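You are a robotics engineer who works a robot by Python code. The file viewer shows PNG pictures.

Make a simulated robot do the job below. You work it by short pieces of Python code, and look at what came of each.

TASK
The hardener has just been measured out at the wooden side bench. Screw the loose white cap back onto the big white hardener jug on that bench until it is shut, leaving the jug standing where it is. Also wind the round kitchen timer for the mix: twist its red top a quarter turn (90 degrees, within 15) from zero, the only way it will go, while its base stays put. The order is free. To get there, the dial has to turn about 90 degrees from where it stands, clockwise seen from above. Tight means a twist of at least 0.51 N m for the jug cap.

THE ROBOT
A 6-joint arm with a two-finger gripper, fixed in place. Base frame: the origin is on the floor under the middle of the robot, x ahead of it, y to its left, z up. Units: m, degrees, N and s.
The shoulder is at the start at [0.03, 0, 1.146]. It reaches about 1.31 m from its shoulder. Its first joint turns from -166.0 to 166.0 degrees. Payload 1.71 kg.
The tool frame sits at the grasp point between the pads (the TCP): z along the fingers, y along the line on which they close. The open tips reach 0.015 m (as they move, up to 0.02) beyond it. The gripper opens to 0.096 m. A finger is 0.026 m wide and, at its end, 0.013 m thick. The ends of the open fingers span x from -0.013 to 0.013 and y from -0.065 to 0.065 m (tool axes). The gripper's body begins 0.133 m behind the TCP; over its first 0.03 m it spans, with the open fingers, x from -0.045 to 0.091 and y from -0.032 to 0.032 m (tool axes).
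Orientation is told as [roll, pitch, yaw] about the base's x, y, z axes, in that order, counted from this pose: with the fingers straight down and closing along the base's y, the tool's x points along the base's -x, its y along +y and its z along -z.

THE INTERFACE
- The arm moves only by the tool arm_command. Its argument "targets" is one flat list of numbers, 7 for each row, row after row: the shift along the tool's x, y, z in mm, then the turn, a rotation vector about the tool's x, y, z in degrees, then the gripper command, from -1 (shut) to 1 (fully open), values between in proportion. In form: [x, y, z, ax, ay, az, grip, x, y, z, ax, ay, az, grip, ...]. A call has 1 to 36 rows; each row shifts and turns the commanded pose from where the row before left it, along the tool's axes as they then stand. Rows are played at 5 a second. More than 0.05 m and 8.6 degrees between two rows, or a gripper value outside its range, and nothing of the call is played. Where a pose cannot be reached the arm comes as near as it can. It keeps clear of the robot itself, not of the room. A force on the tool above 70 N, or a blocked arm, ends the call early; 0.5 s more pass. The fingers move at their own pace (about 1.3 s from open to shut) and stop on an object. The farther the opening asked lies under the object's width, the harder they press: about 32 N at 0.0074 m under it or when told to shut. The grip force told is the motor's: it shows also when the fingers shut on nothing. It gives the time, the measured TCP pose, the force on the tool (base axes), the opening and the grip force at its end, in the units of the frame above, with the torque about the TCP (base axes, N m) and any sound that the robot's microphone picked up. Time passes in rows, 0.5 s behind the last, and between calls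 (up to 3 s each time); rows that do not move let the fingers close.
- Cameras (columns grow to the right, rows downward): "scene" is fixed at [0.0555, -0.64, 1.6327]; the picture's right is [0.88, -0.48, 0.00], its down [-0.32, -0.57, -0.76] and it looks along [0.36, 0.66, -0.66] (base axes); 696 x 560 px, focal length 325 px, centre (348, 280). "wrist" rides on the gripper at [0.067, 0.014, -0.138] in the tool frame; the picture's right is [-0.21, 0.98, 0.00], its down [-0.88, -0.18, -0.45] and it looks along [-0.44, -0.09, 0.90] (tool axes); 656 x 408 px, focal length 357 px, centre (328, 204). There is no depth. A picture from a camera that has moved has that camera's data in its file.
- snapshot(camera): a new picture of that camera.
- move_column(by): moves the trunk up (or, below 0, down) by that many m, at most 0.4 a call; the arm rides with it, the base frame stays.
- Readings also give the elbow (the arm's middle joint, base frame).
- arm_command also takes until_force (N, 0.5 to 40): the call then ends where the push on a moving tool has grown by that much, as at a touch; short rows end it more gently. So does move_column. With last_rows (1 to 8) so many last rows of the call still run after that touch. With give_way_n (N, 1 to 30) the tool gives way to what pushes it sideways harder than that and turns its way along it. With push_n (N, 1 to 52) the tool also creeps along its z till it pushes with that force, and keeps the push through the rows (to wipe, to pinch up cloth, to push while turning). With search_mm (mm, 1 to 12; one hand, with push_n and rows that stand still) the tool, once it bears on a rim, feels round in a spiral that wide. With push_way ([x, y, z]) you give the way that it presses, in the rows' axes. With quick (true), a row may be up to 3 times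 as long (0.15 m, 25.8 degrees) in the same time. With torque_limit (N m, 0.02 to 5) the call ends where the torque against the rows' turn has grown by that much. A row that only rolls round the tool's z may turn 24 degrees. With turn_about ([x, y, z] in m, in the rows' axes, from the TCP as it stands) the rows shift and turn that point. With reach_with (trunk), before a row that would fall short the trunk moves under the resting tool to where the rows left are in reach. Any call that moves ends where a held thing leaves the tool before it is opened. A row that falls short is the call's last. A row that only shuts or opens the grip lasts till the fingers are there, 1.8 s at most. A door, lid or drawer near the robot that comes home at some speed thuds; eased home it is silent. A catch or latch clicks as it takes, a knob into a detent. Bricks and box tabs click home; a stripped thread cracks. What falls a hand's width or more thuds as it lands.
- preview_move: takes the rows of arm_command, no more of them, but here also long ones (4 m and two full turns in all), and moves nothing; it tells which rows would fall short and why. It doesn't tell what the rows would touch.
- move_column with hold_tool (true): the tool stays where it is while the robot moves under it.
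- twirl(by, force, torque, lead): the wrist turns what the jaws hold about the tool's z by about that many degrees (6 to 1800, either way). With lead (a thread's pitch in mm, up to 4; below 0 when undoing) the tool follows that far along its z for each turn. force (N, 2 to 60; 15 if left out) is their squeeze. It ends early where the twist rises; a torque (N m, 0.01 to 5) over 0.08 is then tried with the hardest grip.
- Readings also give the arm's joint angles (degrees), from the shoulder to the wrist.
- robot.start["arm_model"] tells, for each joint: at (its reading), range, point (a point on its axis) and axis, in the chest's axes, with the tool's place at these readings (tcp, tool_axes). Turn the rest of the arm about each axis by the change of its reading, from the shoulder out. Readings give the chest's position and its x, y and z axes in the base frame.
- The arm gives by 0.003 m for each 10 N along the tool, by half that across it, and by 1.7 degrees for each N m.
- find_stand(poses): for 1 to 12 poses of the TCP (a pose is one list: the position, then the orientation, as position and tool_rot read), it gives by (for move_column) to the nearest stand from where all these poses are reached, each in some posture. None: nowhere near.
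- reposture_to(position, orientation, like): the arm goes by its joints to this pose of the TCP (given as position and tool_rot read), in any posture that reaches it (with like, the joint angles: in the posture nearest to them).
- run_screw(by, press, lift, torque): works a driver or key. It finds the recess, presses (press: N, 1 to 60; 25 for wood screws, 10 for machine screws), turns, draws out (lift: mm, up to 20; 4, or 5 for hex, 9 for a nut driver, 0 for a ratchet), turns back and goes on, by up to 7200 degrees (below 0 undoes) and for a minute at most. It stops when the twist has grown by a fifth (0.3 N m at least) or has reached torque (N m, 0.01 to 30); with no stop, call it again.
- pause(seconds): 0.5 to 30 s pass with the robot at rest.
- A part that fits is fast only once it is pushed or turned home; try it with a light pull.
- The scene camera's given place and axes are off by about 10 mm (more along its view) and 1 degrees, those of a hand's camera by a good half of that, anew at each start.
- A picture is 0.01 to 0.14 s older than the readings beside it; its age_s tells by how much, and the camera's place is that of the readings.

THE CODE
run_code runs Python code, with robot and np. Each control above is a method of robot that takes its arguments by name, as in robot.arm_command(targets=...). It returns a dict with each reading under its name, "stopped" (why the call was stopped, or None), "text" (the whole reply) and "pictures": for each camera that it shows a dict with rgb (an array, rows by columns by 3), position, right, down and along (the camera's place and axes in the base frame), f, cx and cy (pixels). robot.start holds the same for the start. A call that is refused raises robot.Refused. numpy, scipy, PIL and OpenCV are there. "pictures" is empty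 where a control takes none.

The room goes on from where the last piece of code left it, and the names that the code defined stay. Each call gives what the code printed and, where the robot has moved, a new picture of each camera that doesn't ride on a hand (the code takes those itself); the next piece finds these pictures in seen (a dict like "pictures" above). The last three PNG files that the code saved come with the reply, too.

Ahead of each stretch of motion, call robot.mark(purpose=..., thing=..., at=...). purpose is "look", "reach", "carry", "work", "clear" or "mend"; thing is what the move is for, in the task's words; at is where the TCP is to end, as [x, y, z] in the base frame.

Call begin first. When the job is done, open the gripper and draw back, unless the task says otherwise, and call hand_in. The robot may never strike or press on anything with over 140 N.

Request:
begin()

```text
The code runs in /workdir/runs/start0.
time_s: 0.0
position: [0.4448, 0.2381, 1.3204]
tool_rot: [0.1, 0.1, 0.0]
wrist_force: [0.1, 0.5, 0.1]
moment: [0.0, -0.04, -0.01]
gripper_width: 0.096
finger_force: 0.0
joint angles: [-31.3, -11.6, 0.0, 96.9, -0.4, 89.3, 31.3]
elbow: [-0.0564, -0.0515, 1.6375]
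trunk travel left (down, up): [-0.313, 0.077]
chest position: [0.0174, -0.0009, 1.1465]
chest axes: [[0.9999, 0.0001, -0.0156], [-0.0001, 1.0, 0.0], [0.0156, 0.0, 0.9999]]
at 0 s; pictures: scene
```

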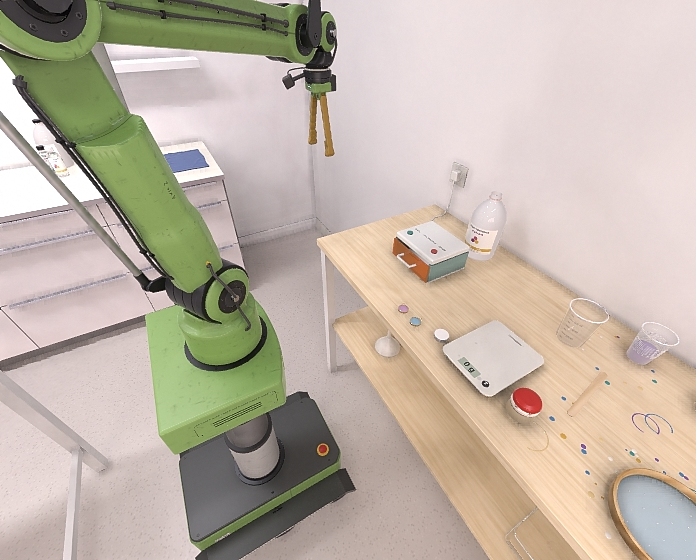

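```python
from PIL import Image
import json
s=robot.start
for k,v in s.items():
    if k!='pictures': print(k, v)
for k,p in s['pictures'].items():
    print(k,{a:b for a,b in p.items() if a!='rgb'})
p=s['pictures']['scene']
im=Image.fromarray(p['rgb'])
im.crop((370,170,620,440)).resize((1000,1080),Image.LANCZOS).save('a.png')
w=robot.snapshot(camera='wrist')
print(w['text'])
Image.fromarray(w['pictures']['wrist']['rgb']).save('w.png')
```

```text
stopped None
text time_s: 0.0
position: [0.4448, 0.2381, 1.3204]
tool_rot: [0.1, 0.1, 0.0]
wrist_force: [0.1, 0.5, 0.1]
moment: [0.0, -0.04, -0.01]
gripper_width: 0.096
finger_force: 0.0
joint angles: [-31.3, -11.6, 0.0, 96.9, -0.4, 89.3, 31.3]
elbow: [-0.0564, -0.0515, 1.6375]
trunk travel left (down, up): [-0.313, 0.077]
chest position: [0.0174, -0.0009, 1.1465]
chest axes: [[0.9999, 0.0001, -0.0156], [-0.0001, 1.0, 0.0], [0.0156, 0.0, 0.9999]]
time_s 0.0
position [0.4448, 0.2381, 1.3204]
tool_rot [0.1, 0.1, 0.0]
wrist_force [0.1, 0.5, 0.1]
moment [0.0, -0.04, -0.01]
gripper_width 0.096
finger_force 0.0
joint angles [-31.3, -11.6, 0.0, 96.9, -0.4, 89.3, 31.3]
elbow [-0.0564, -0.0515, 1.6375]
trunk travel left (down, up) [-0.313, 0.077]
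chest position [0.0174, -0.0009, 1.1465]
chest axes [[0.9999, 0.0001, -0.0156], [-0.0001, 1.0, 0.0], [0.0156, 0.0, 0.9999]]
arm_model {'at': [-31.28, -11.65, 0.0, 96.94, -0.38, 89.26, 31.27], 'range': [[-164.0, 164.0], [-52.0, 84.0], [0.0, 0.0], [28.0, 167.0], [-164.0, 164.0], [-115.0, 115.0], [-172.0, 172.0]], 'point': [[0.0149, 0.0, -0.1774], [0.0122, 0.0, 0.0006], [-0.016, -0.0158, 0.1469], [-0.0816, -0.0524, 0.4881], [0.3102, 0.1851, 0.4385], [0.3956, 0.237, 0.4399], [0.3976, 0.2371, 0.3749]], 'axis': [[0.0156, 0.0, -0.9999], [0.0, 0.0, 0.0], [0.0, 0.0, 0.0], [0.0, 0.0, 0.0], [0.8545, 0.5192, 0.0133], [-0.5191, 0.8546, -0.0147], [0.0301, 0.0011, -0.9996]], 'slides': [False, False, False, False, False, False, False], 'tcp': [0.4032, 0.2373, 0.188], 'tool_axes': [[-0.9996, -0.0002, -0.0301], [-0.0002, 1.0, 0.0011], [0.0301, 0.0011, -0.9996]]}
scene {'position': array([ 0.0555, -0.64  ,  1.6327]), 'right': array([ 0.8769, -0.4807,  0.    ]), 'down': array([-0.315 , -0.5746, -0.7554]), 'along': array([ 0.3631,  0.6624, -0.6553]), 'f': 324.6, 'cx': 348.0, 'cy': 280.0, 'age_s': 0.048}
wrist {'position': array([0.3782, 0.2521, 1.459 ]), 'right': array([2.053e-01, 9.787e-01, 2.000e-04]), 'down': array([ 0.8778, -0.1841,  0.4422]), 'along': array([ 0.4328, -0.0906, -0.8969]), 'f': 356.7, 'cx': 328.0, 'cy': 204.0, 'age_s': 0.037}
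taken
at 0 s; pictures: a.png, w.png
```

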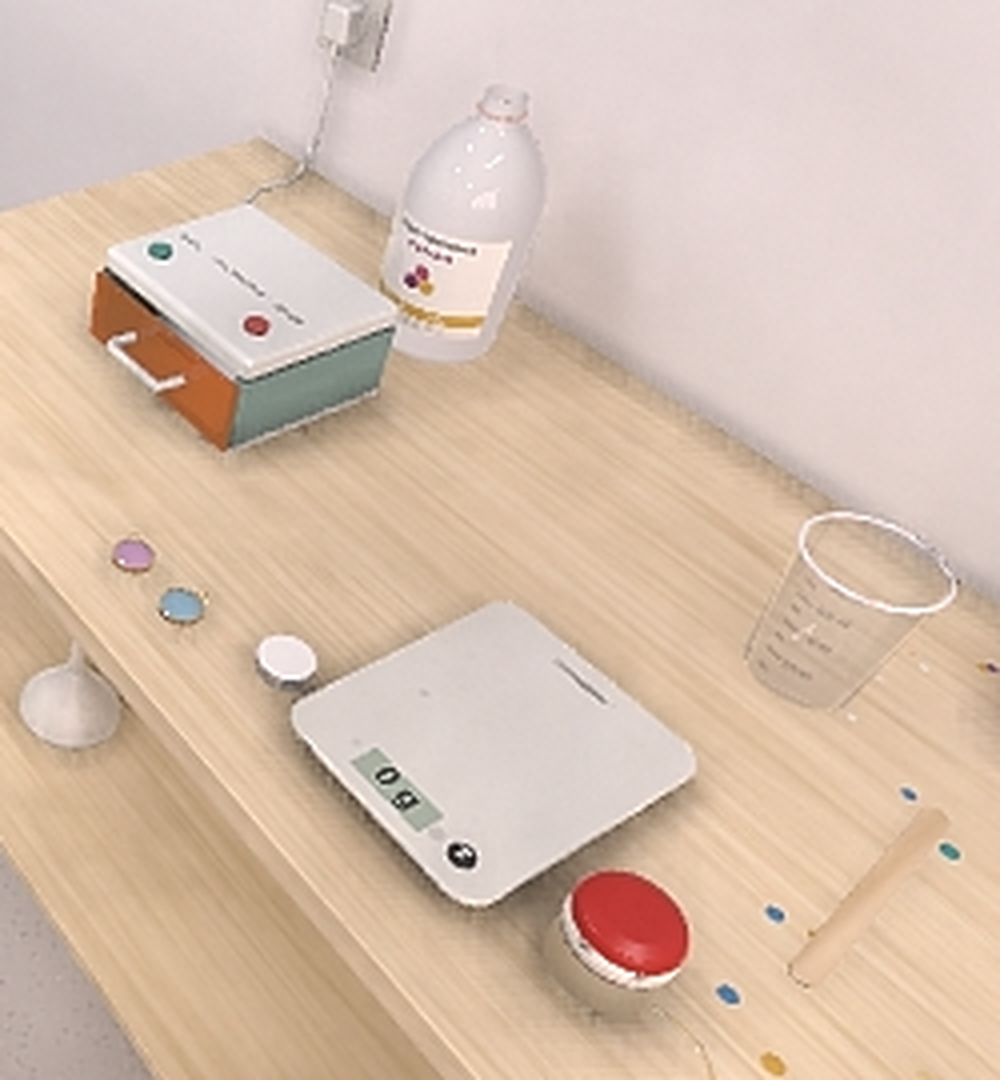

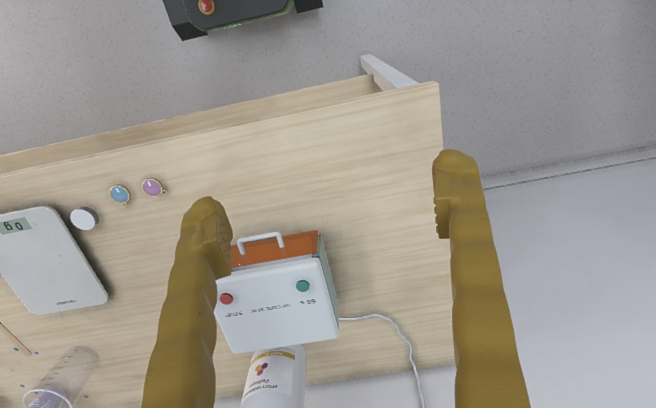

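```python
from scipy.spatial.transform import Rotation as Rot
S0=s['pictures']['scene']; W0=w['pictures']['wrist']
def ray(p,u,v):
    d=p['along']+p['right']*(u-p['cx'])/p['f']+p['down']*(v-p['cy'])/p['f']
    return np.array(p['position']),d/np.linalg.norm(d)
def tri(*obs):
    A=np.zeros((3,3));b=np.zeros(3);rs=[]
    for p,u,v in obs:
        o,d=ray(p,u,v);M=np.eye(3)-np.outer(d,d);A+=M;b+=M@o;rs.append((o,M))
    x=np.linalg.solve(A,b)
    return x.round(4),[round(float(np.linalg.norm(M@(x-o))),4) for o,M in rs]
def onz(p,u,v,z):
    o,d=ray(p,u,v);return o+d*(z-o[2])/d[2]
def proj(p,X):
    d=np.array(X)-p['position'];z=d@p['along']
    return np.array([p['cx']+p['f']*(d@p['right'])/z,p['cy']+p['f']*(d@p['down'])/z]).T
def crop(p,box,k,name):
    im=Image.fromarray(p['rgb']).crop(box);im.resize((im.width*k,im.height*k),Image.BICUBIC).save(name)
for n,a,b in [('cap',(441.7,334.2),(82.5,218.5)),('pur',(403.3,308.7),(152.5,186.5)),('blue',(415.5,321.3),(119.5,193.5)),('g',(410,232.5),(302.5,286)),('r',(434.2,251.2),(226.3,298.5)),('corner',(317.5,238.5),(438.5,82.5))]:
    print(n,tri((S0,*a),(W0,*b)))
crop(S0,(450,180,530,270),10,'a.png')
crop(S0,(490,370,565,440),12,'b.png')
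crop(W0,(40,170,180,260),7,'c.png')
```

```text
cap (array([ 0.5855, -0.2386,  0.8994]), [0.0009, 0.0009])
pur (array([ 0.5553, -0.0955,  0.8906]), [0.0015, 0.0015])
blue (array([ 0.5558, -0.1571,  0.8913]), [0.0014, 0.0014])
g (array([0.7396, 0.1335, 0.9906]), [0.003, 0.003])
r (array([0.7406, 0.0014, 0.9897]), [0.0022, 0.0022])
corner (array([0.4851, 0.4028, 0.8866]), [0.001, 0.001])
at 0 s; pictures: a.png, b.png, c.png
```

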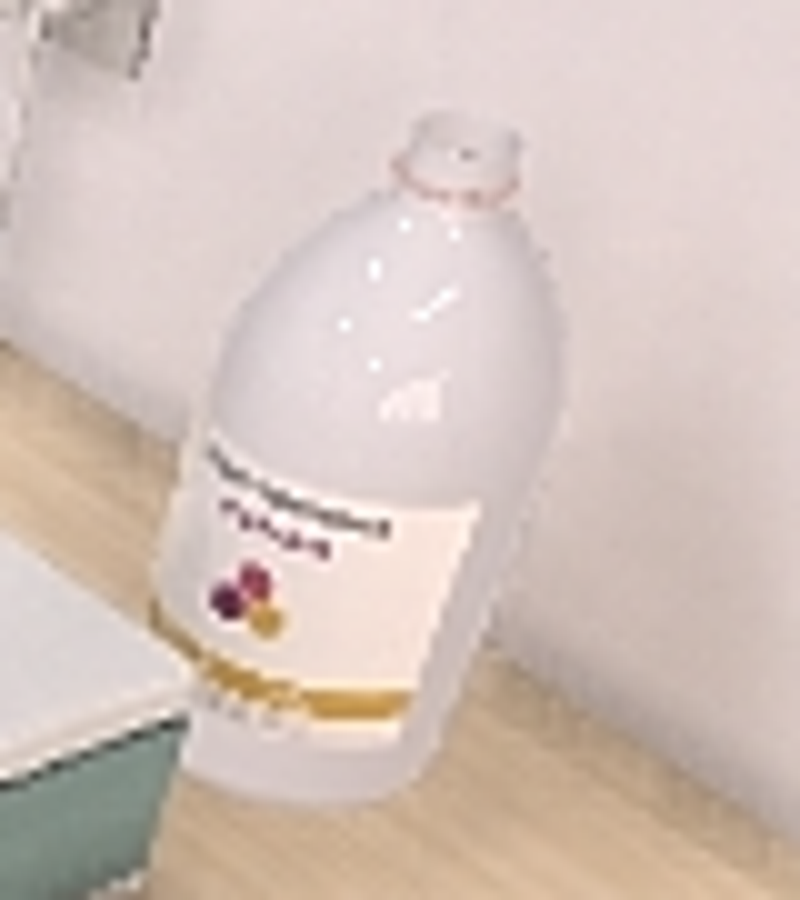

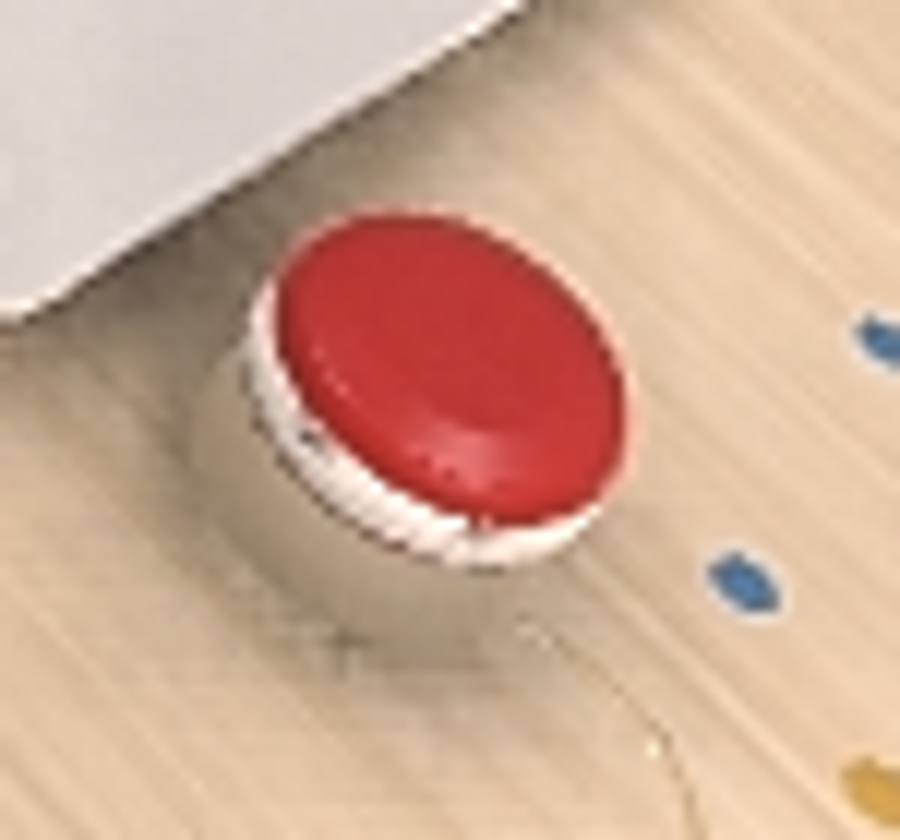

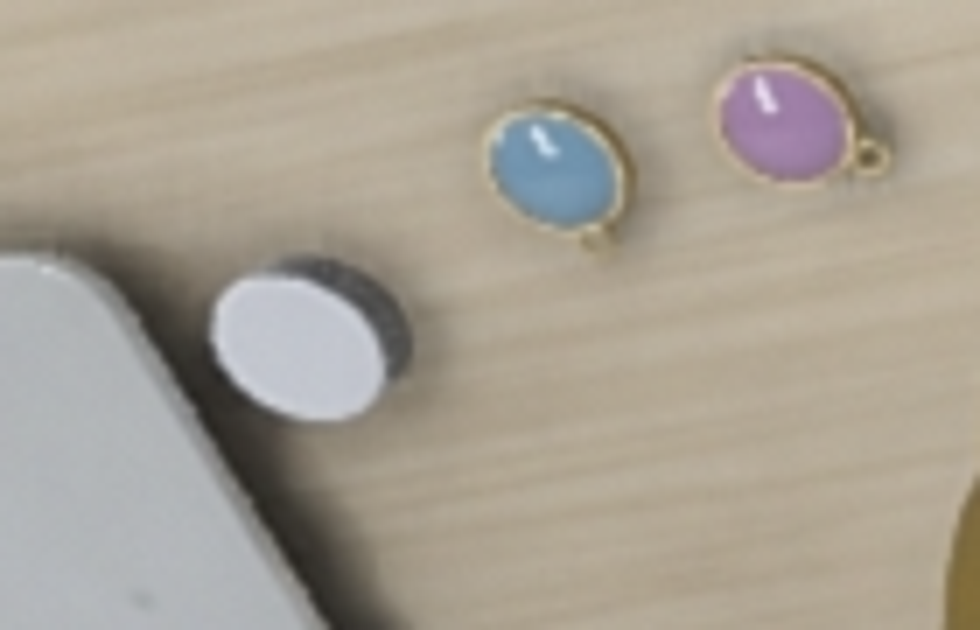

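```python
zt=0.885
for z in (0.92,0.93,0.94,0.95): print('timer top',z,onz(S0,527.9,399.8,z))
print('timer base near edge',onz(S0,516,422,zt))
print('jug base near', onz(S0,483,260.6,zt), onz(S0,494,254,zt), onz(S0,468,256,zt))
for z in (1.1,1.12,1.14,1.16,1.18): print('neck',z,onz(S0,496.8,193.3,z))
for n,(u,v) in dict(a=(443,348),b=(496,320),c=(544.5,361),d=(489.5,397)).items(): print('scale',n,onz(S0,u,v,0.903))
for u,v in [(46,206),(57,212),(80,252),(108,296),(30,313)]: print('scaleW',onz(W0,u,v,0.903))
for u,v in [(70,217),(95.5,222),(82,209),(84,230.3)]: print('capW',onz(W0,u,v,0.90))
print('wall',onz(S0,435,204,zt),onz(S0,600,308,zt))
print('edge',onz(S0,317.5,238.5,zt),onz(S0,580,550,zt))
```

```text
timer top 0.92 [ 0.61464475 -0.49967287  0.92      ]
timer top 0.93 [ 0.60679931 -0.50164182  0.93      ]
timer top 0.94 [ 0.59895386 -0.50361077  0.94      ]
timer top 0.95 [ 0.59110842 -0.50557972  0.95      ]
timer base near edge [ 0.57063535 -0.51693794  0.885     ]
jug base near [ 0.97043821 -0.03118153  0.885     ] [ 1.03947152 -0.02125102  0.885     ] [0.94180131 0.01755467 0.885     ]
neck 1.1 [1.05294917 0.05946592 1.1       ]
neck 1.12 [1.01550036 0.03320476 1.12      ]
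neck 1.14 [0.97805154 0.0069436  1.14      ]
neck 1.16 [ 0.94060273 -0.01931755  1.16      ]
neck 1.18 [ 0.90315391 -0.04557871  1.18      ]
scale a [ 0.55217958 -0.28002167  0.903     ]
scale b [ 0.76152136 -0.27687943  0.903     ]
scale c [ 0.76058429 -0.44281452  0.903     ]
scale d [ 0.55253436 -0.44668194  0.903     ]
scaleW [ 0.54937677 -0.28574814  0.903     ]
scaleW [ 0.56403512 -0.2732865   0.903     ]
scaleW [ 0.64917555 -0.27621279  0.903     ]
scaleW [ 0.75639347 -0.2746003   0.903     ]
scaleW [ 0.76460089 -0.45170995  0.903     ]
capW [ 0.57890979 -0.25884598  0.9       ]
capW [ 0.59757801 -0.21941145  0.9       ]
capW [ 0.56865711 -0.22991018  0.9       ]
capW [ 0.6091159  -0.24819505  0.9       ]
wall [1.10551821 0.40410199 0.885     ] [ 1.11064017 -0.39129107  0.885     ]
edge [0.48504233 0.40519893 0.885     ] [ 0.47944965 -0.73268336  0.885     ]
at 0 s; pictures: none, as the robot has not moved
```

```python
R0=np.diag([-1.,1,-1])
def Rof(rpy): return Rot.from_euler('xyz',rpy,degrees=True).as_matrix()@R0
last=robot.start
grip_now=1.0
def g_of(wd): return float(np.clip(wd/0.096*2-1,-1,1))
def rows_path(way,rpy,grip=None,step=0.04,astep=7.5,start=None,nmin=2):
    """smooth path (Bezier through control points 'way') to the last point, turning to rpy on the way"""
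    st=start or last
    p0=np.array(st['position']);Ra=Rof(st['tool_rot']);Rb=Rof(rpy)
    P=np.array([p0]+[np.array(q,float) for q in way])
    from math import comb
    t=np.linspace(0,1,400);n=len(P)-1
    C=sum(comb(n,i)*((t**i*(1-t)**(n-i))[:,None])*P[i] for i in range(n+1))
    L=np.r_[0,np.cumsum(np.linalg.norm(np.diff(C,axis=0),axis=1))]+np.linspace(0,1e-9,400)
    rv=Rot.from_matrix(Ra.T@Rb).as_rotvec();ang=np.degrees(np.linalg.norm(rv))
    N=max(nmin,int(np.ceil(1.5*max(L[-1]/step,ang/astep))))
    u=np.linspace(0,1,N+1);u=3*u**2-2*u**3
    g0=grip_now;g1=g0 if grip is None else grip
    rows=[];pp=p0;Rp=Ra
    for k in range(1,N+1):
        p=np.array([np.interp(u[k]*L[-1],L,C[:,j]) for j in range(3)])
        R=Ra@Rot.from_rotvec(rv*u[k]).as_matrix()
        rows.append([*(Rp.T@(p-pp)*1000),*np.degrees(Rot.from_matrix(Rp.T@R).as_rotvec()),g0+(g1-g0)*u[k]])
        pp,Rp=p,R
    return rows
def flat(rows): return [float(x) for r in rows for x in r]
def run(rows,**kw):
    global last,grip_now
    r=robot.arm_command(targets=flat(rows),**kw);last=r;grip_now=rows[-1][6]
    print(r['text']);return r
shots=[dict(W0,pose=(s['position'],s['tool_rot']))]
def shot(name='w.png',k=2):
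    p=robot.snapshot(camera='wrist')['pictures']['wrist'];p=dict(p,pose=(last['position'],last['tool_rot']));shots.append(p)
    crop(p,(0,0,656,408),k,name);return p
rows=rows_path([(0.56,-0.2,1.2),(0.587,-0.239,0.99)],(0,0,90),grip=g_of(0.07),step=0.048)
print(len(rows))
print(robot.preview_move(targets=flat(rows))['text'])
print(robot.find_stand(poses=[[0.587,-0.239,0.9,0,0,90],[1.01,0.03,1.2,0,0,90],[1.01,0.03,1.12,0,0,-90],[0.6,-0.5,0.93,0,0,0]]))
```

```text
20
every row is in reach
{'stopped': None, 'text': 'by: None', 'by': None, 'pictures': {}}
at 0 s; pictures: scene
```

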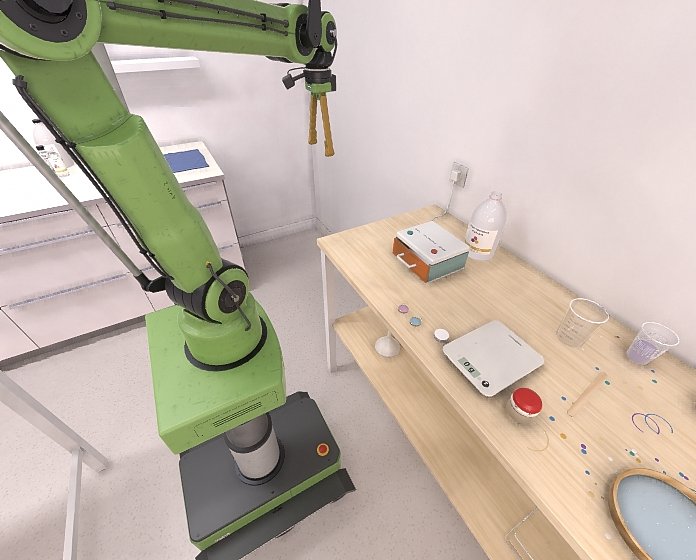

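```python
for ps in [[0.587,-0.239,0.9,0,0,90],[1.01,0.03,1.2,0,0,90],[1.01,0.03,1.16,0,0,90],[1.01,0.03,1.14,0,0,90],[1.01,0.03,1.12,0,0,90],[1.01,0.03,1.12,0,0,0],[1.01,0.03,1.12,0,0,-90],[0.98,0.01,1.17,0,0,90],[0.98,0.01,1.14,0,0,90],[1.03,0.03,1.12,0,0,0],[0.6,-0.5,0.93,0,0,0]]:
    print(ps,robot.find_stand(poses=[ps])['text'])
for tgt in [(1.01,0.03,1.16),(1.01,0.03,1.12),(0.98,0.01,1.16)]:
    print(tgt,robot.preview_move(targets=flat(rows_path([tgt],(0,0,90),step=0.048)))['text'])
```

```text
[0.587, -0.239, 0.9, 0, 0, 90] by: 0.0
[1.01, 0.03, 1.2, 0, 0, 90] by: None
[1.01, 0.03, 1.16, 0, 0, 90] by: None
[1.01, 0.03, 1.14, 0, 0, 90] by: None
[1.01, 0.03, 1.12, 0, 0, 90] by: 0.0
[1.01, 0.03, 1.12, 0, 0, 0] by: 0.0
[1.01, 0.03, 1.12, 0, 0, -90] by: 0.0
[0.98, 0.01, 1.17, 0, 0, 90] by: 0.0
[0.98, 0.01, 1.14, 0, 0, 90] by: 0.0
[1.03, 0.03, 1.12, 0, 0, 0] by: None
[0.6, -0.5, 0.93, 0, 0, 0] by: 0.0
(1.01, 0.03, 1.16) every row is in reach
(1.01, 0.03, 1.12) every row is in reach
(0.98, 0.01, 1.16) every row is in reach
at 0 s; pictures: scene
```

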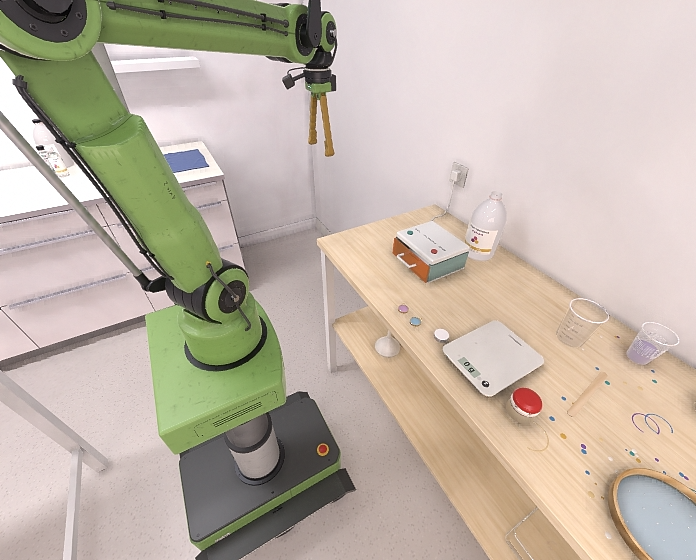

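```python
from scipy.optimize import least_squares
crop(W0,(220,330,340,408),8,'c.png')
def dist_axis(p,u,v,c):
    o,d=ray(p,u,v);d2=d[:2]/np.linalg.norm(d[:2]);e=np.array(c)-o[:2]
    return abs(d2[0]*e[1]-d2[1]*e[0])
E=[(S0,465.3,238),(S0,470.5,222),(S0,503.5,228),(S0,494.5,253),(W0,240.5,405),(W0,251,360),(W0,305,405),(W0,306.5,360)]
r=least_squares(lambda x:[dist_axis(*e,x[:2])-x[2] for e in E],[1.0,0.03,0.06]);print(r.x,r.fun)
for tgt in [(1.03,0.04,1.15),(1.04,0.04,1.15),(1.05,0.04,1.12),(1.01,0.03,1.2)]:
    print(tgt,robot.preview_move(targets=flat(rows_path([tgt],(0,0,90),step=0.048)))['text'])
```

```text
[0.99050797 0.01588623 0.05884779] [-0.00011049 -0.00245675 -0.00129781 -0.00089733  0.00124864  0.00112749
  0.00254706 -0.00016082]
(1.03, 0.04, 1.15) every row is in reach
(1.04, 0.04, 1.15) every row is in reach
(1.05, 0.04, 1.12) every row is in reach
(1.01, 0.03, 1.2) every row is in reach
at 0 s; pictures: scene, c.png
```

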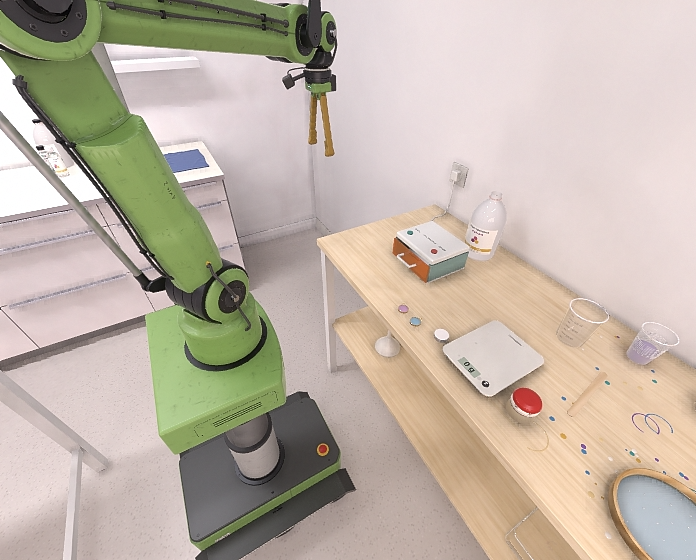

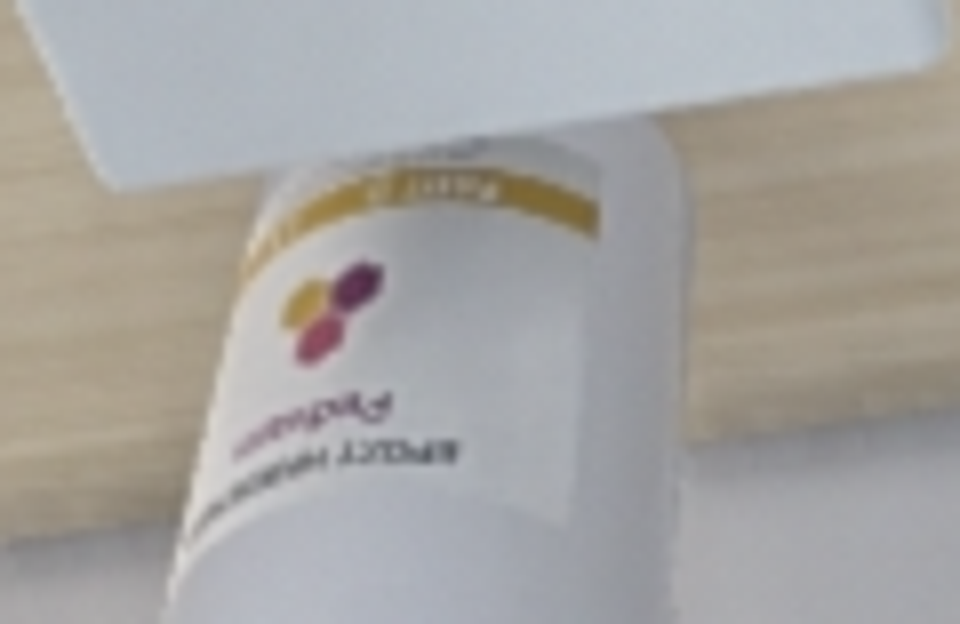

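```python
robot.mark(purpose='reach',thing='white cap',at=[0.587,-0.239,0.905])
rows=rows_path([(0.57,-0.22,1.2),(0.587,-0.239,0.975)],(0,0,90),grip=g_of(0.07),step=0.048)
r=run(rows)
W1=shot()
```

```text
time_s: 5.3
position: [0.5848, -0.2398, 0.9767]
tool_rot: [0.1, -0.2, 89.8]
wrist_force: [-0.4, -0.6, 0.3]
moment: [0.05, -0.02, 0.0]
gripper_width: 0.0702
finger_force: 0.1
joint angles: [24.2, 24.2, 0.0, 142.1, 0.6, 89.3, -114.0]
elbow: [0.2134, -0.0829, 1.6012]
joints allow a turn about the tool's z of: [280.0, -50.0]
trunk travel left (down, up): [-0.313, 0.077]
chest position: [0.0174, -0.001, 1.1465]
chest axes: [[0.9999, 0.0001, -0.0156], [-0.0001, 1.0, 0.0], [0.0156, 0.0, 0.9999]]
at 5 s; pictures: scene, w.png
```

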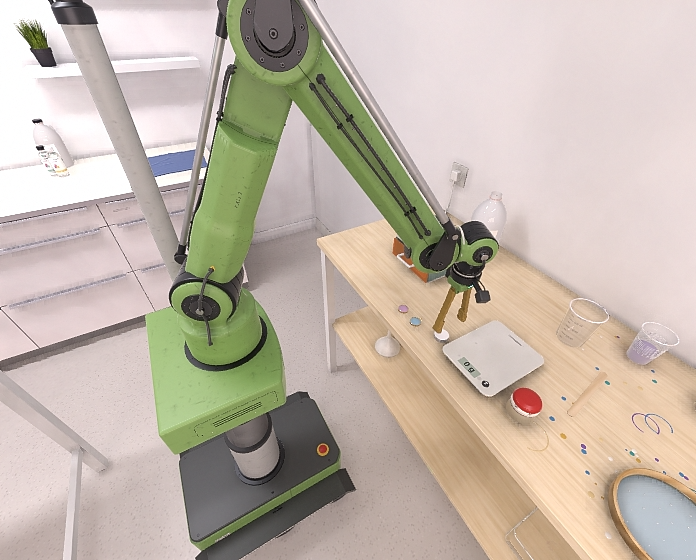

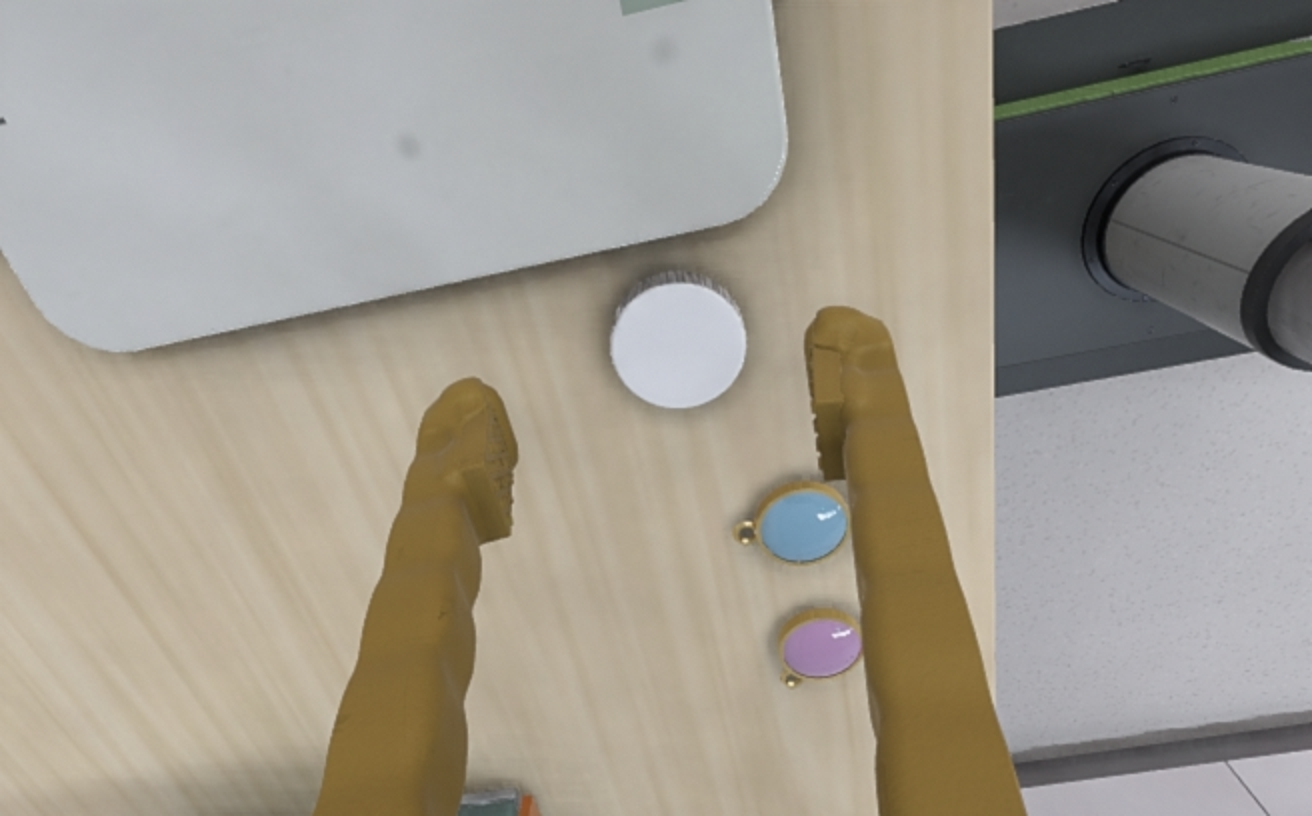

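```python
import cv2
from scipy import ndimage as ndi
def edge_pts(p,c,r0,r1,n=72,ch=None,sign=-1,angs=None):
    img=p['rgb'].astype(float)
    g=img[...,2] if ch is None else ch(img)
    g=ndi.gaussian_filter(g,0.6)
    pts=[]
    for a in (np.linspace(0,2*np.pi,n,endpoint=False) if angs is None else np.radians(angs)):
        rr=np.arange(r0,r1,0.1);u=c[0]+rr*np.cos(a);v=c[1]+rr*np.sin(a)
        val=ndi.map_coordinates(g,[v-0.5,u-0.5],order=3)
        d=sign*np.gradient(val);i=np.argmax(d);pts.append((u[i],v[i]))
    return np.array(pts)
def fitcirc(p,pts,z):
    Q=np.array([onz(p,u,v,z)[:2] for u,v in pts])
    r=least_squares(lambda x:np.linalg.norm(Q-x[:2],axis=1)-x[2],[*Q.mean(0),0.02],loss='soft_l1',f_scale=0.0003)
    return r.x.round(4),float(np.std(r.fun).round(5))
c1=edge_pts(W1,(339.3,172.5),25,40);c0=edge_pts(W0,(82.7,219.7),7,17)
for z in (0.895,0.9,0.905,0.91): print(z,fitcirc(W1,c1,z),fitcirc(W0,c0,z))
print('blue',tri((W1,401.5,262.5),(W0,119.3,193.8)),tri((W1,401.5,262.5),(S0,415.5,321.3)))
print('pur',tri((W1,410.5,323),(W0,152.3,187.7)),tri((W1,410.5,323),(S0,403.3,308.7)))
print('tcp proj',proj(W1,last['position']))
from PIL import ImageDraw
def overlay(p,box,k,name,curves):
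    im=Image.fromarray(p['rgb']).crop(box);im=im.resize((im.width*k,im.height*k),Image.BICUBIC);d=ImageDraw.Draw(im)
    for uv,col in curves:
        for u,v in np.atleast_2d(uv):
            x,y=(u-box[0])*k,(v-box[1])*k;d.ellipse((x-1.5,y-1.5,x+1.5,y+1.5),fill=col)
    im.save(name)
R=Rof(last['tool_rot']);P=np.array(last['position'])
pts=[P+R@np.array([x,sy*0.0351,z]) for sy in(-1,1) for x in (-0.013,0,0.013) for z in np.arange(-0.02,0.0201,0.005)]
overlay(W1,(190,130,470,300),5,'a.png',[(proj(W1,np.array(pts)),'red'),(c1,'blue')])
crop(W1,(195,180,275,285),10,'b.png');crop(W1,(385,145,465,250),10,'c.png')
```

```text
0.895 (array([ 0.5818, -0.2201,  0.0222]), 0.00021) (array([ 0.5908, -0.2443,  0.0214]), 0.00026)
0.9 (array([ 0.5816, -0.2221,  0.0217]), 0.00021) (array([ 0.5889, -0.2399,  0.0212]), 0.00025)
0.905 (array([ 0.5814, -0.2241,  0.0212]), 0.0002) (array([ 0.587 , -0.2355,  0.021 ]), 0.00025)
0.91 (array([ 0.5811, -0.2261,  0.0207]), 0.0002) (array([ 0.5851, -0.2311,  0.0208]), 0.00025)
blue (array([ 0.5522, -0.1484,  0.9056]), [0.001, 0.001]) (array([ 0.5505, -0.1556,  0.9024]), [0.0075, 0.0075])
pur (array([ 0.5526, -0.0887,  0.9054]), [0.0015, 0.0015]) (array([ 0.5496, -0.0974,  0.904 ]), [0.0069, 0.0069])
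tcp proj [329.5601946  204.30138436]
at 5 s; pictures: a.png, b.png, c.png
```

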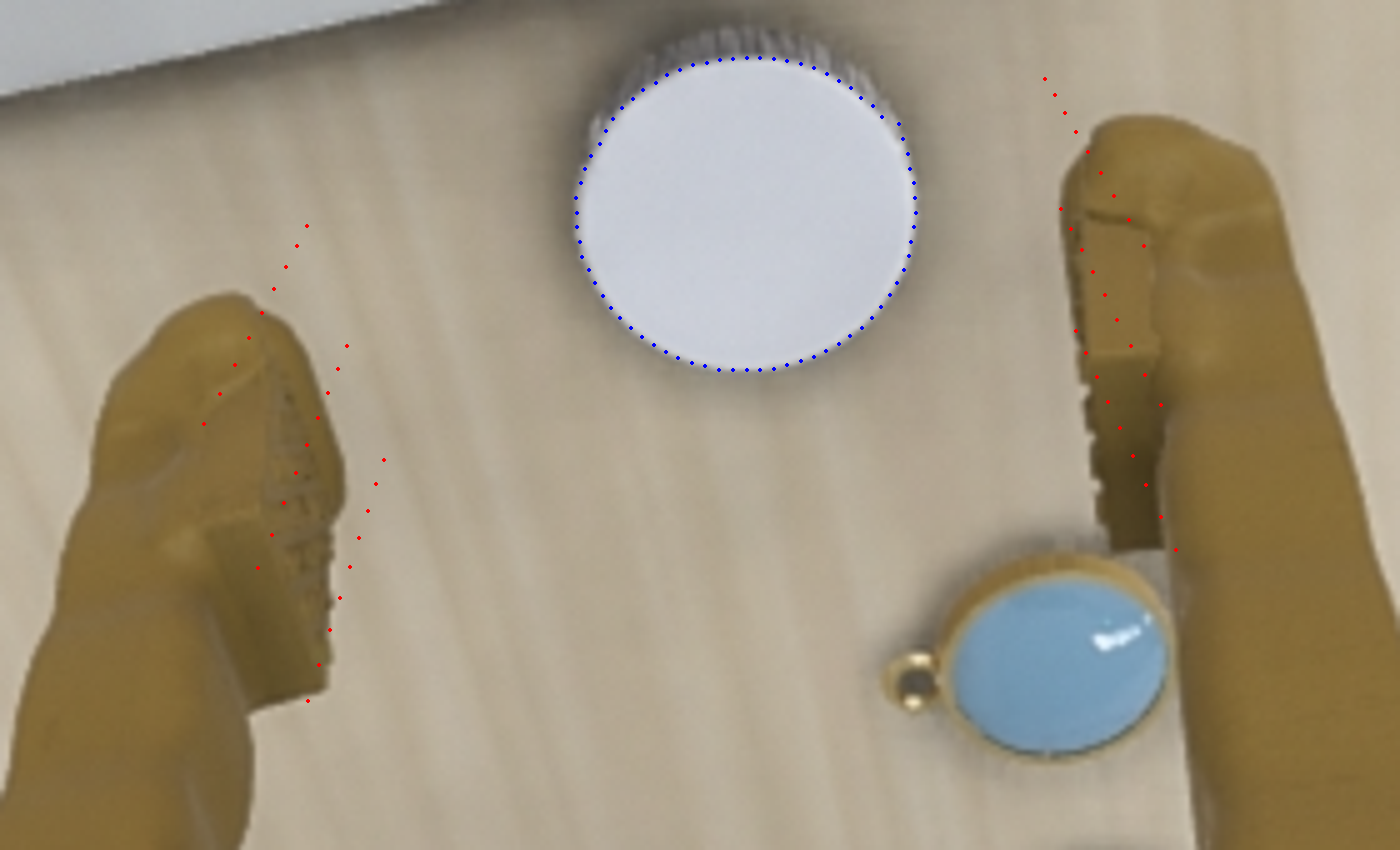

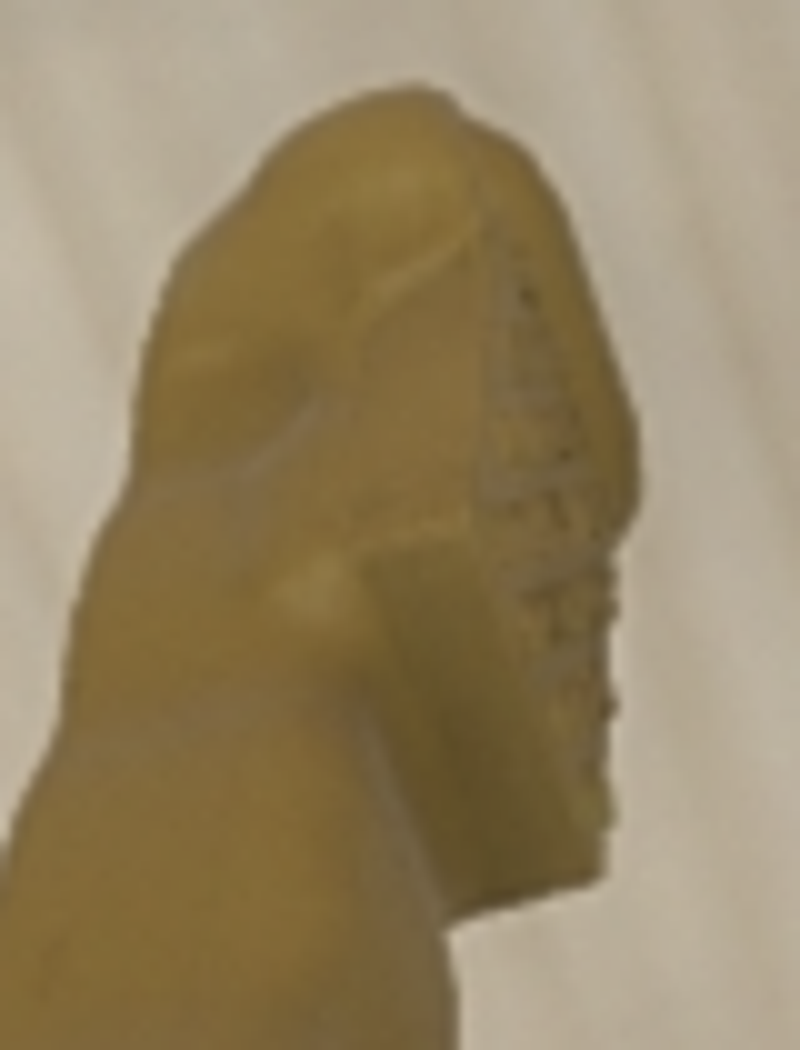

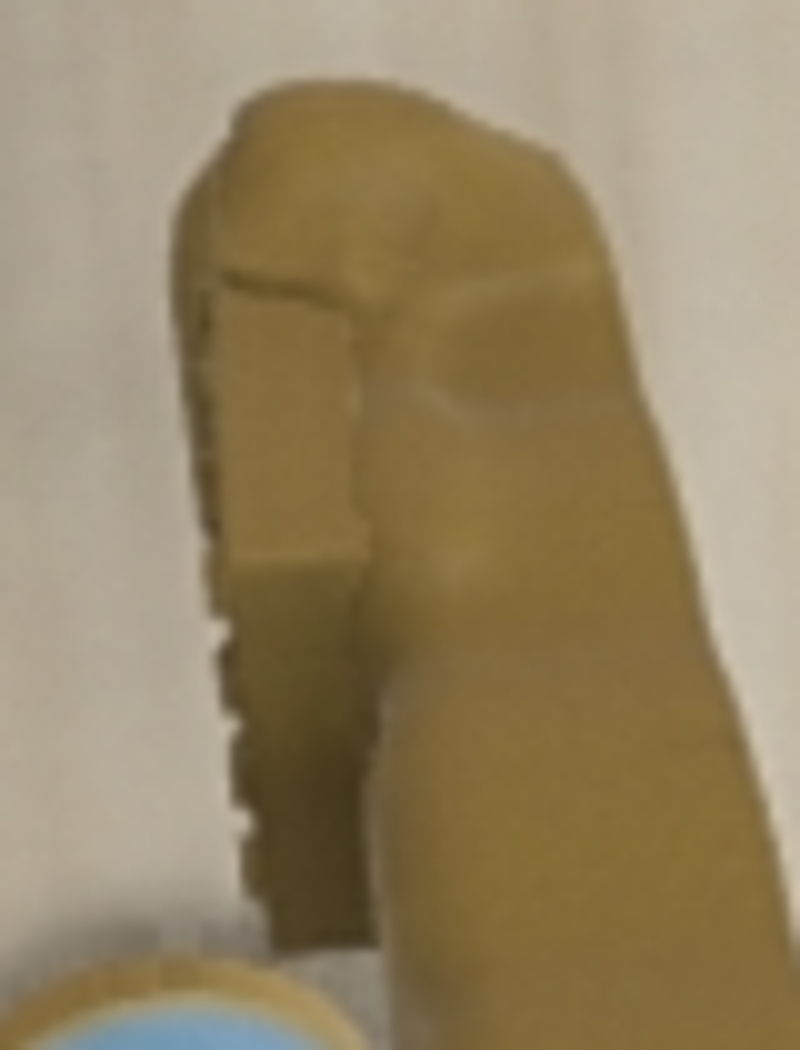

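```python
S1=seen['scene']
def avgshot(cam='wrist',n=6):
    ps=[robot.snapshot(camera=cam)['pictures'][cam] for _ in range(n)]
    p=dict(ps[-1]);p['rgb']=np.mean([q['rgb'] for q in ps],0).round().astype(np.uint8);p['pose']=(last['position'],last['tool_rot']);return p
a=Image.fromarray(S0['rgb']).crop((295,115,350,170)).resize((660,660),Image.BICUBIC)
b=Image.fromarray(S1['rgb']).crop((420,290,475,345)).resize((660,660),Image.BICUBIC)
im=Image.new('RGB',(1320,660));im.paste(a,(0,0));im.paste(b,(660,0));d=ImageDraw.Draw(im)
for (Sx,st,wd,box,ox) in [(S0,s,0.096,(295,115),0),(S1,last,0.0702,(420,290),660)]:
    R=Rof(st['tool_rot']);P=np.array(st['position'])
    for sy in(-1,1):
        for z in (0,0.015):
            u,v=proj(Sx,P+R@np.array([0,sy*(wd/2+0.008),z]));print(u,v);x,y=(u-box[0])*12+ox,(v-box[1])*12;d.ellipse((x-3,y-3,x+3,y+3),fill='red')
im.save('a.png')
crop(W0,(170,185,260,290),9,'b.png');crop(W0,(420,140,500,250),9,'c.png')
```

```text
328.3895848369527 149.14983452832146
328.5910104209464 154.66147145187477
311.7796073521066 137.49138535930584
312.1333938633609 142.70184201028596
459.33331764529794 310.71573610353573
458.1140223711368 314.4064547399244
435.1130868640983 321.8213227362401
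434.1214299121715 325.5185113534568
at 5 s; pictures: a.png, b.png, c.png
```

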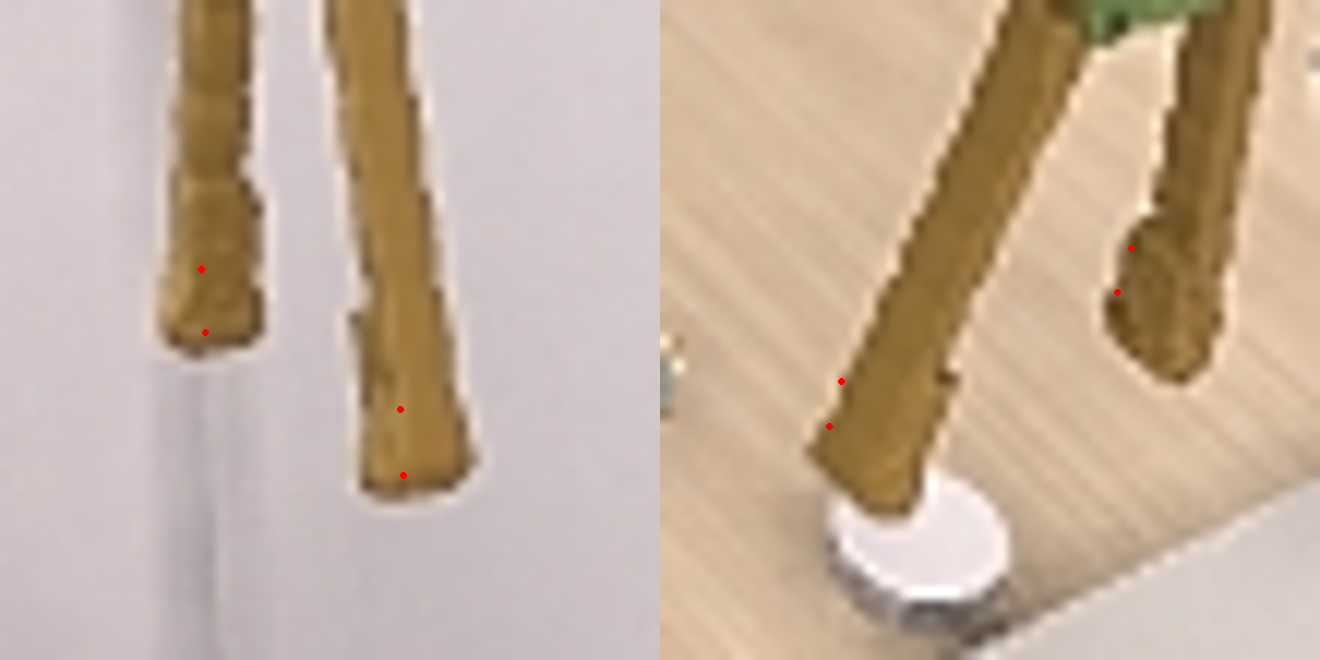

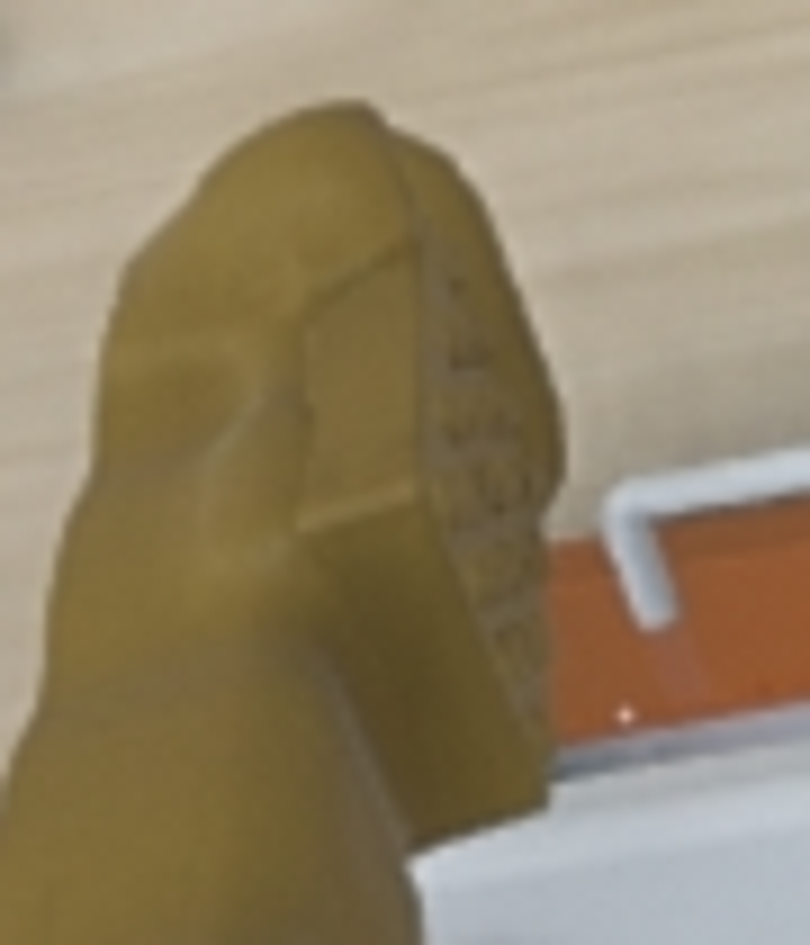

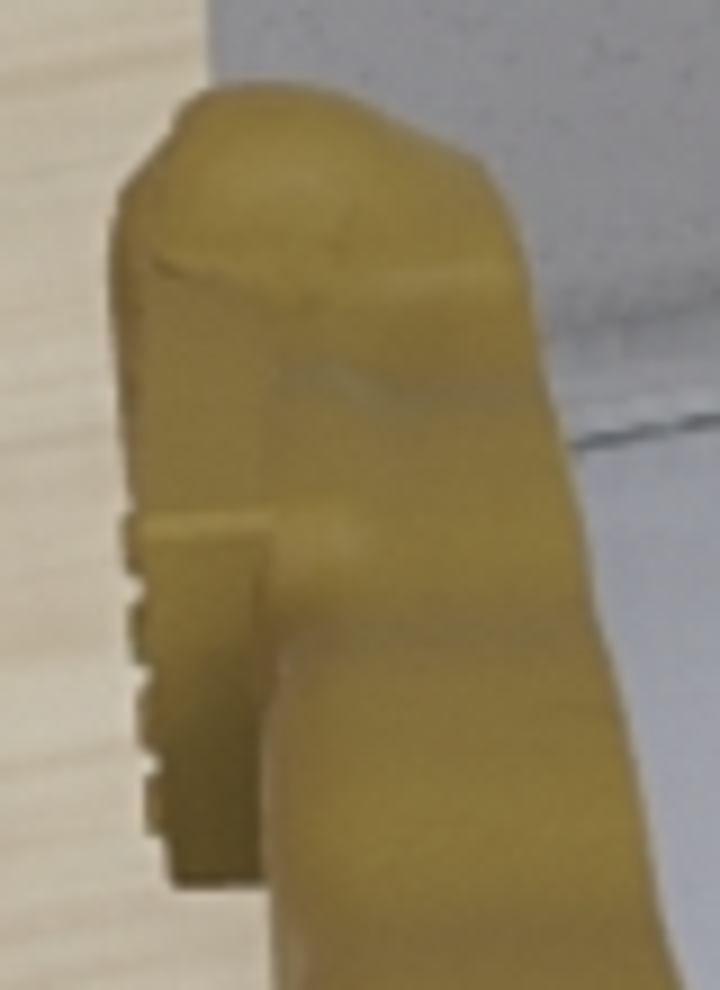

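```python
W0=shots[0]
def corr(p,d):
    B=np.array([p['right'],p['down'],p['along']]).T
    U,_,Vt=np.linalg.svd(B);B=U@Vt
    B2=B@Rot.from_rotvec(d[3:6]).as_matrix()
    q=dict(p);q.update(position=np.array(p['position'])+B@d[:3],right=B2[:,0],down=B2[:,1],along=B2[:,2]);return q
def T(p,x):
    return np.array(p['pose'][0])+Rof(p['pose'][1])@np.array(x)
def cen(p,pts,z):
    c=fitcirc(p,pts,z)[0];return tuple(proj(p,[c[0],c[1],z]))
feat={'cap':[(S0,441.7,334.5),(W0,*cen(W0,c0,0.91)),(W1,*cen(W1,c1,0.91))],
'pur':[(S0,403.3,308.7),(W0,152.3,187.7),(W1,410.5,323)],
'blue':[(S0,415.5,321.3),(W0,119.3,193.8),(W1,401.7,262.8)],
'bloop':[(W0,125.3,204.2),(W1,372.8,267)],
'ploop':[(W0,164.3,192.4),(W1,395.8,340)],
'g':[(S0,410,232.5),(W0,302.5,286)],'r':[(S0,434.2,251.2),(W0,226.3,298.5)],'corner':[(S0,317.5,238.5),(W0,438.5,82.5)],
'spot':[(S0,476.1,343.2),(W1,204,72.7)],'spot2':[(S0,459.2,355.5),(W1,332,25)]}
fing=[(W1,0.0702,1,-1,242.0,232.0),(W1,0.0702,-1,-1,255.5,267.5),(W1,0.0702,1,1,407.8,201.5),(W1,0.0702,-1,1,412.5,240),
(W0,0.096,1,-1,216.4,239.1),(W0,0.096,-1,-1,231.1,274.4),(W0,0.096,1,1,435.6,198.7),(W0,0.096,-1,1,439.1,238.7)]
sf=[(W0,0.096,1,312.6,143.3),(W0,0.096,-1,329.7,154.8),(W1,0.0702,-1,461.7,318.3),(W1,0.0702,1,437.2,329.6)]
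def BA(verbose=True):
    names=list(feat)
    x0=np.r_[np.zeros(12),0.008,0,-0.015,0.9,0.0,np.concatenate([tri(*feat[n])[0] for n in names])]
    def res(x):
        dw,ds=x[:6],x[6:12];a,de,zp,k,kz=x[12:17];X=x[17:].reshape(-1,3)
        r=[dw[:3]/0.0035,dw[3:]/np.radians(0.45),ds[:3]/np.array([0.007,0.007,0.012]),ds[3:]/np.radians(0.8),[(k-0.9)/0.05,(kz+0.1)/0.1,de/0.002]]
        for n,Xi in zip(names,X):
            for p,u,v in feat[n]:
                r.append((proj(corr(p,dw if 'pose' in p else ds),Xi)-(u,v))/0.6)
        for p,wd,sx,sy,u,v in fing:
            r.append((proj(corr(p,dw),T(p,[sx*a,sy*(k*wd/2+de),zp+kz*(wd-0.07)]))-(u,v))/0.7)
        for p,wd,sy,u,v in sf:
            r.append((proj(corr(S0,ds),T(p,[0,sy*(wd/2+0.008),0.014]))-(u,v))/1.0)
        return np.concatenate(r)
    o=least_squares(res,x0,x_scale=0.01);x=o.x
    sd=np.sqrt(np.diag(np.linalg.inv(o.jac.T@o.jac)))
    if verbose:
        print('cost',2*o.cost,len(o.fun)-len(x));print('wrist',x[:3].round(4),np.degrees(x[3:6]).round(2),'scene',x[6:9].round(4),np.degrees(x[9:12]).round(2),x[12:17].round(4))
        for i,n in enumerate(names): print(n,x[17+3*i:20+3*i].round(4),sd[17+3*i:20+3*i].round(4))
    return x[:6],x[6:12],o
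dw,ds,o=BA();print(o.fun.round(1))
```

```text
cost 31.912522995476387 38
wrist [ 0.0007 -0.0044 -0.0012] [-0.01 -0.12  0.02] scene [-0.0016 -0.002   0.0142] [ 0.36 -0.08 -0.15] [ 0.0086  0.0044 -0.018   0.7846 -0.1016]
cap [ 0.5799 -0.2307  0.9098] [0.0005 0.0015 0.003 ]
pur [ 0.55   -0.0903  0.9014] [0.0008 0.0015 0.0025]
blue [ 0.5498 -0.1505  0.9018] [0.0007 0.0015 0.0026]
bloop [ 0.5708 -0.1502  0.9005] [0.0006 0.0016 0.0027]
ploop [ 0.5636 -0.074   0.9012] [0.0008 0.0015 0.0025]
g [0.7304 0.1357 1.0003] [0.0022 0.0015 0.0034]
r [0.7313 0.0058 0.9987] [0.0018 0.0017 0.0032]
corner [0.4793 0.3992 0.9001] [0.002  0.0025 0.0051]
spot [ 0.6373 -0.3037  0.9168] [0.0017 0.0016 0.0049]
spot2 [ 0.5677 -0.3114  0.9162] [0.0005 0.0016 0.0037]
[ 0.2 -1.3 -0.3 -0.  -0.3  0.  -0.2 -0.3  1.2  0.5 -0.1 -0.2 -2.3 -0.
  2.2  0.  -0.1 -0.1 -0.2 -0.1  0.   0.2  0.3 -0.2 -0.6 -0.2  0.2 -0.2
  0.4  0.   0.3  0.   0.   0.1  0.2  0.1 -0.   0.2  0.4  0.2 -0.1  0.5
 -0.4 -0.  -0.3  0.1 -0.1 -0.  -0.  -0.4  0.1 -0.   0.1  0.4  0.   0.1
  0.  -0.1 -0.1 -0.  -0.   2.   0.   1.4  0.2  0.6  0.1  0.7  0.5 -1.6
 -0.2 -1.7  0.  -0.6 -0.2 -0.8 -0.6  0.4  0.1 -0.   0.5 -0.7 -0.5 -0.6
 -0.5]
at 5 s; pictures: none, as the robot has not moved
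```

```python
robot.mark(purpose='reach',thing='white cap',at=[0.580,-0.2305,0.917])
r=run(rows_path([(0.580,-0.2305,0.96),(0.580,-0.2305,0.936)],(0,0,90),grip=g_of(0.062),step=0.02))
W2=avgshot();crop(W2,(0,0,656,408),2,'w.png')
```

```text
time_s: 6.6
position: [0.5809, -0.2308, 0.9367]
tool_rot: [-0.2, 0.0, 90.1]
wrist_force: [-0.1, 0.6, -0.5]
moment: [0.0, 0.01, 0.03]
gripper_width: 0.0631
finger_force: 0.1
joint angles: [23.5, 27.8, 0.0, 147.9, 0.4, 89.0, -113.6]
elbow: [0.2461, -0.0931, 1.5885]
joints allow a turn about the tool's z of: [280.0, -60.0]
trunk travel left (down, up): [-0.313, 0.077]
chest position: [0.0175, -0.001, 1.1465]
chest axes: [[0.9999, 0.0001, -0.0156], [-0.0001, 1.0, 0.0], [0.0156, 0.0, 0.9999]]
at 7 s; pictures: scene, w.png
```

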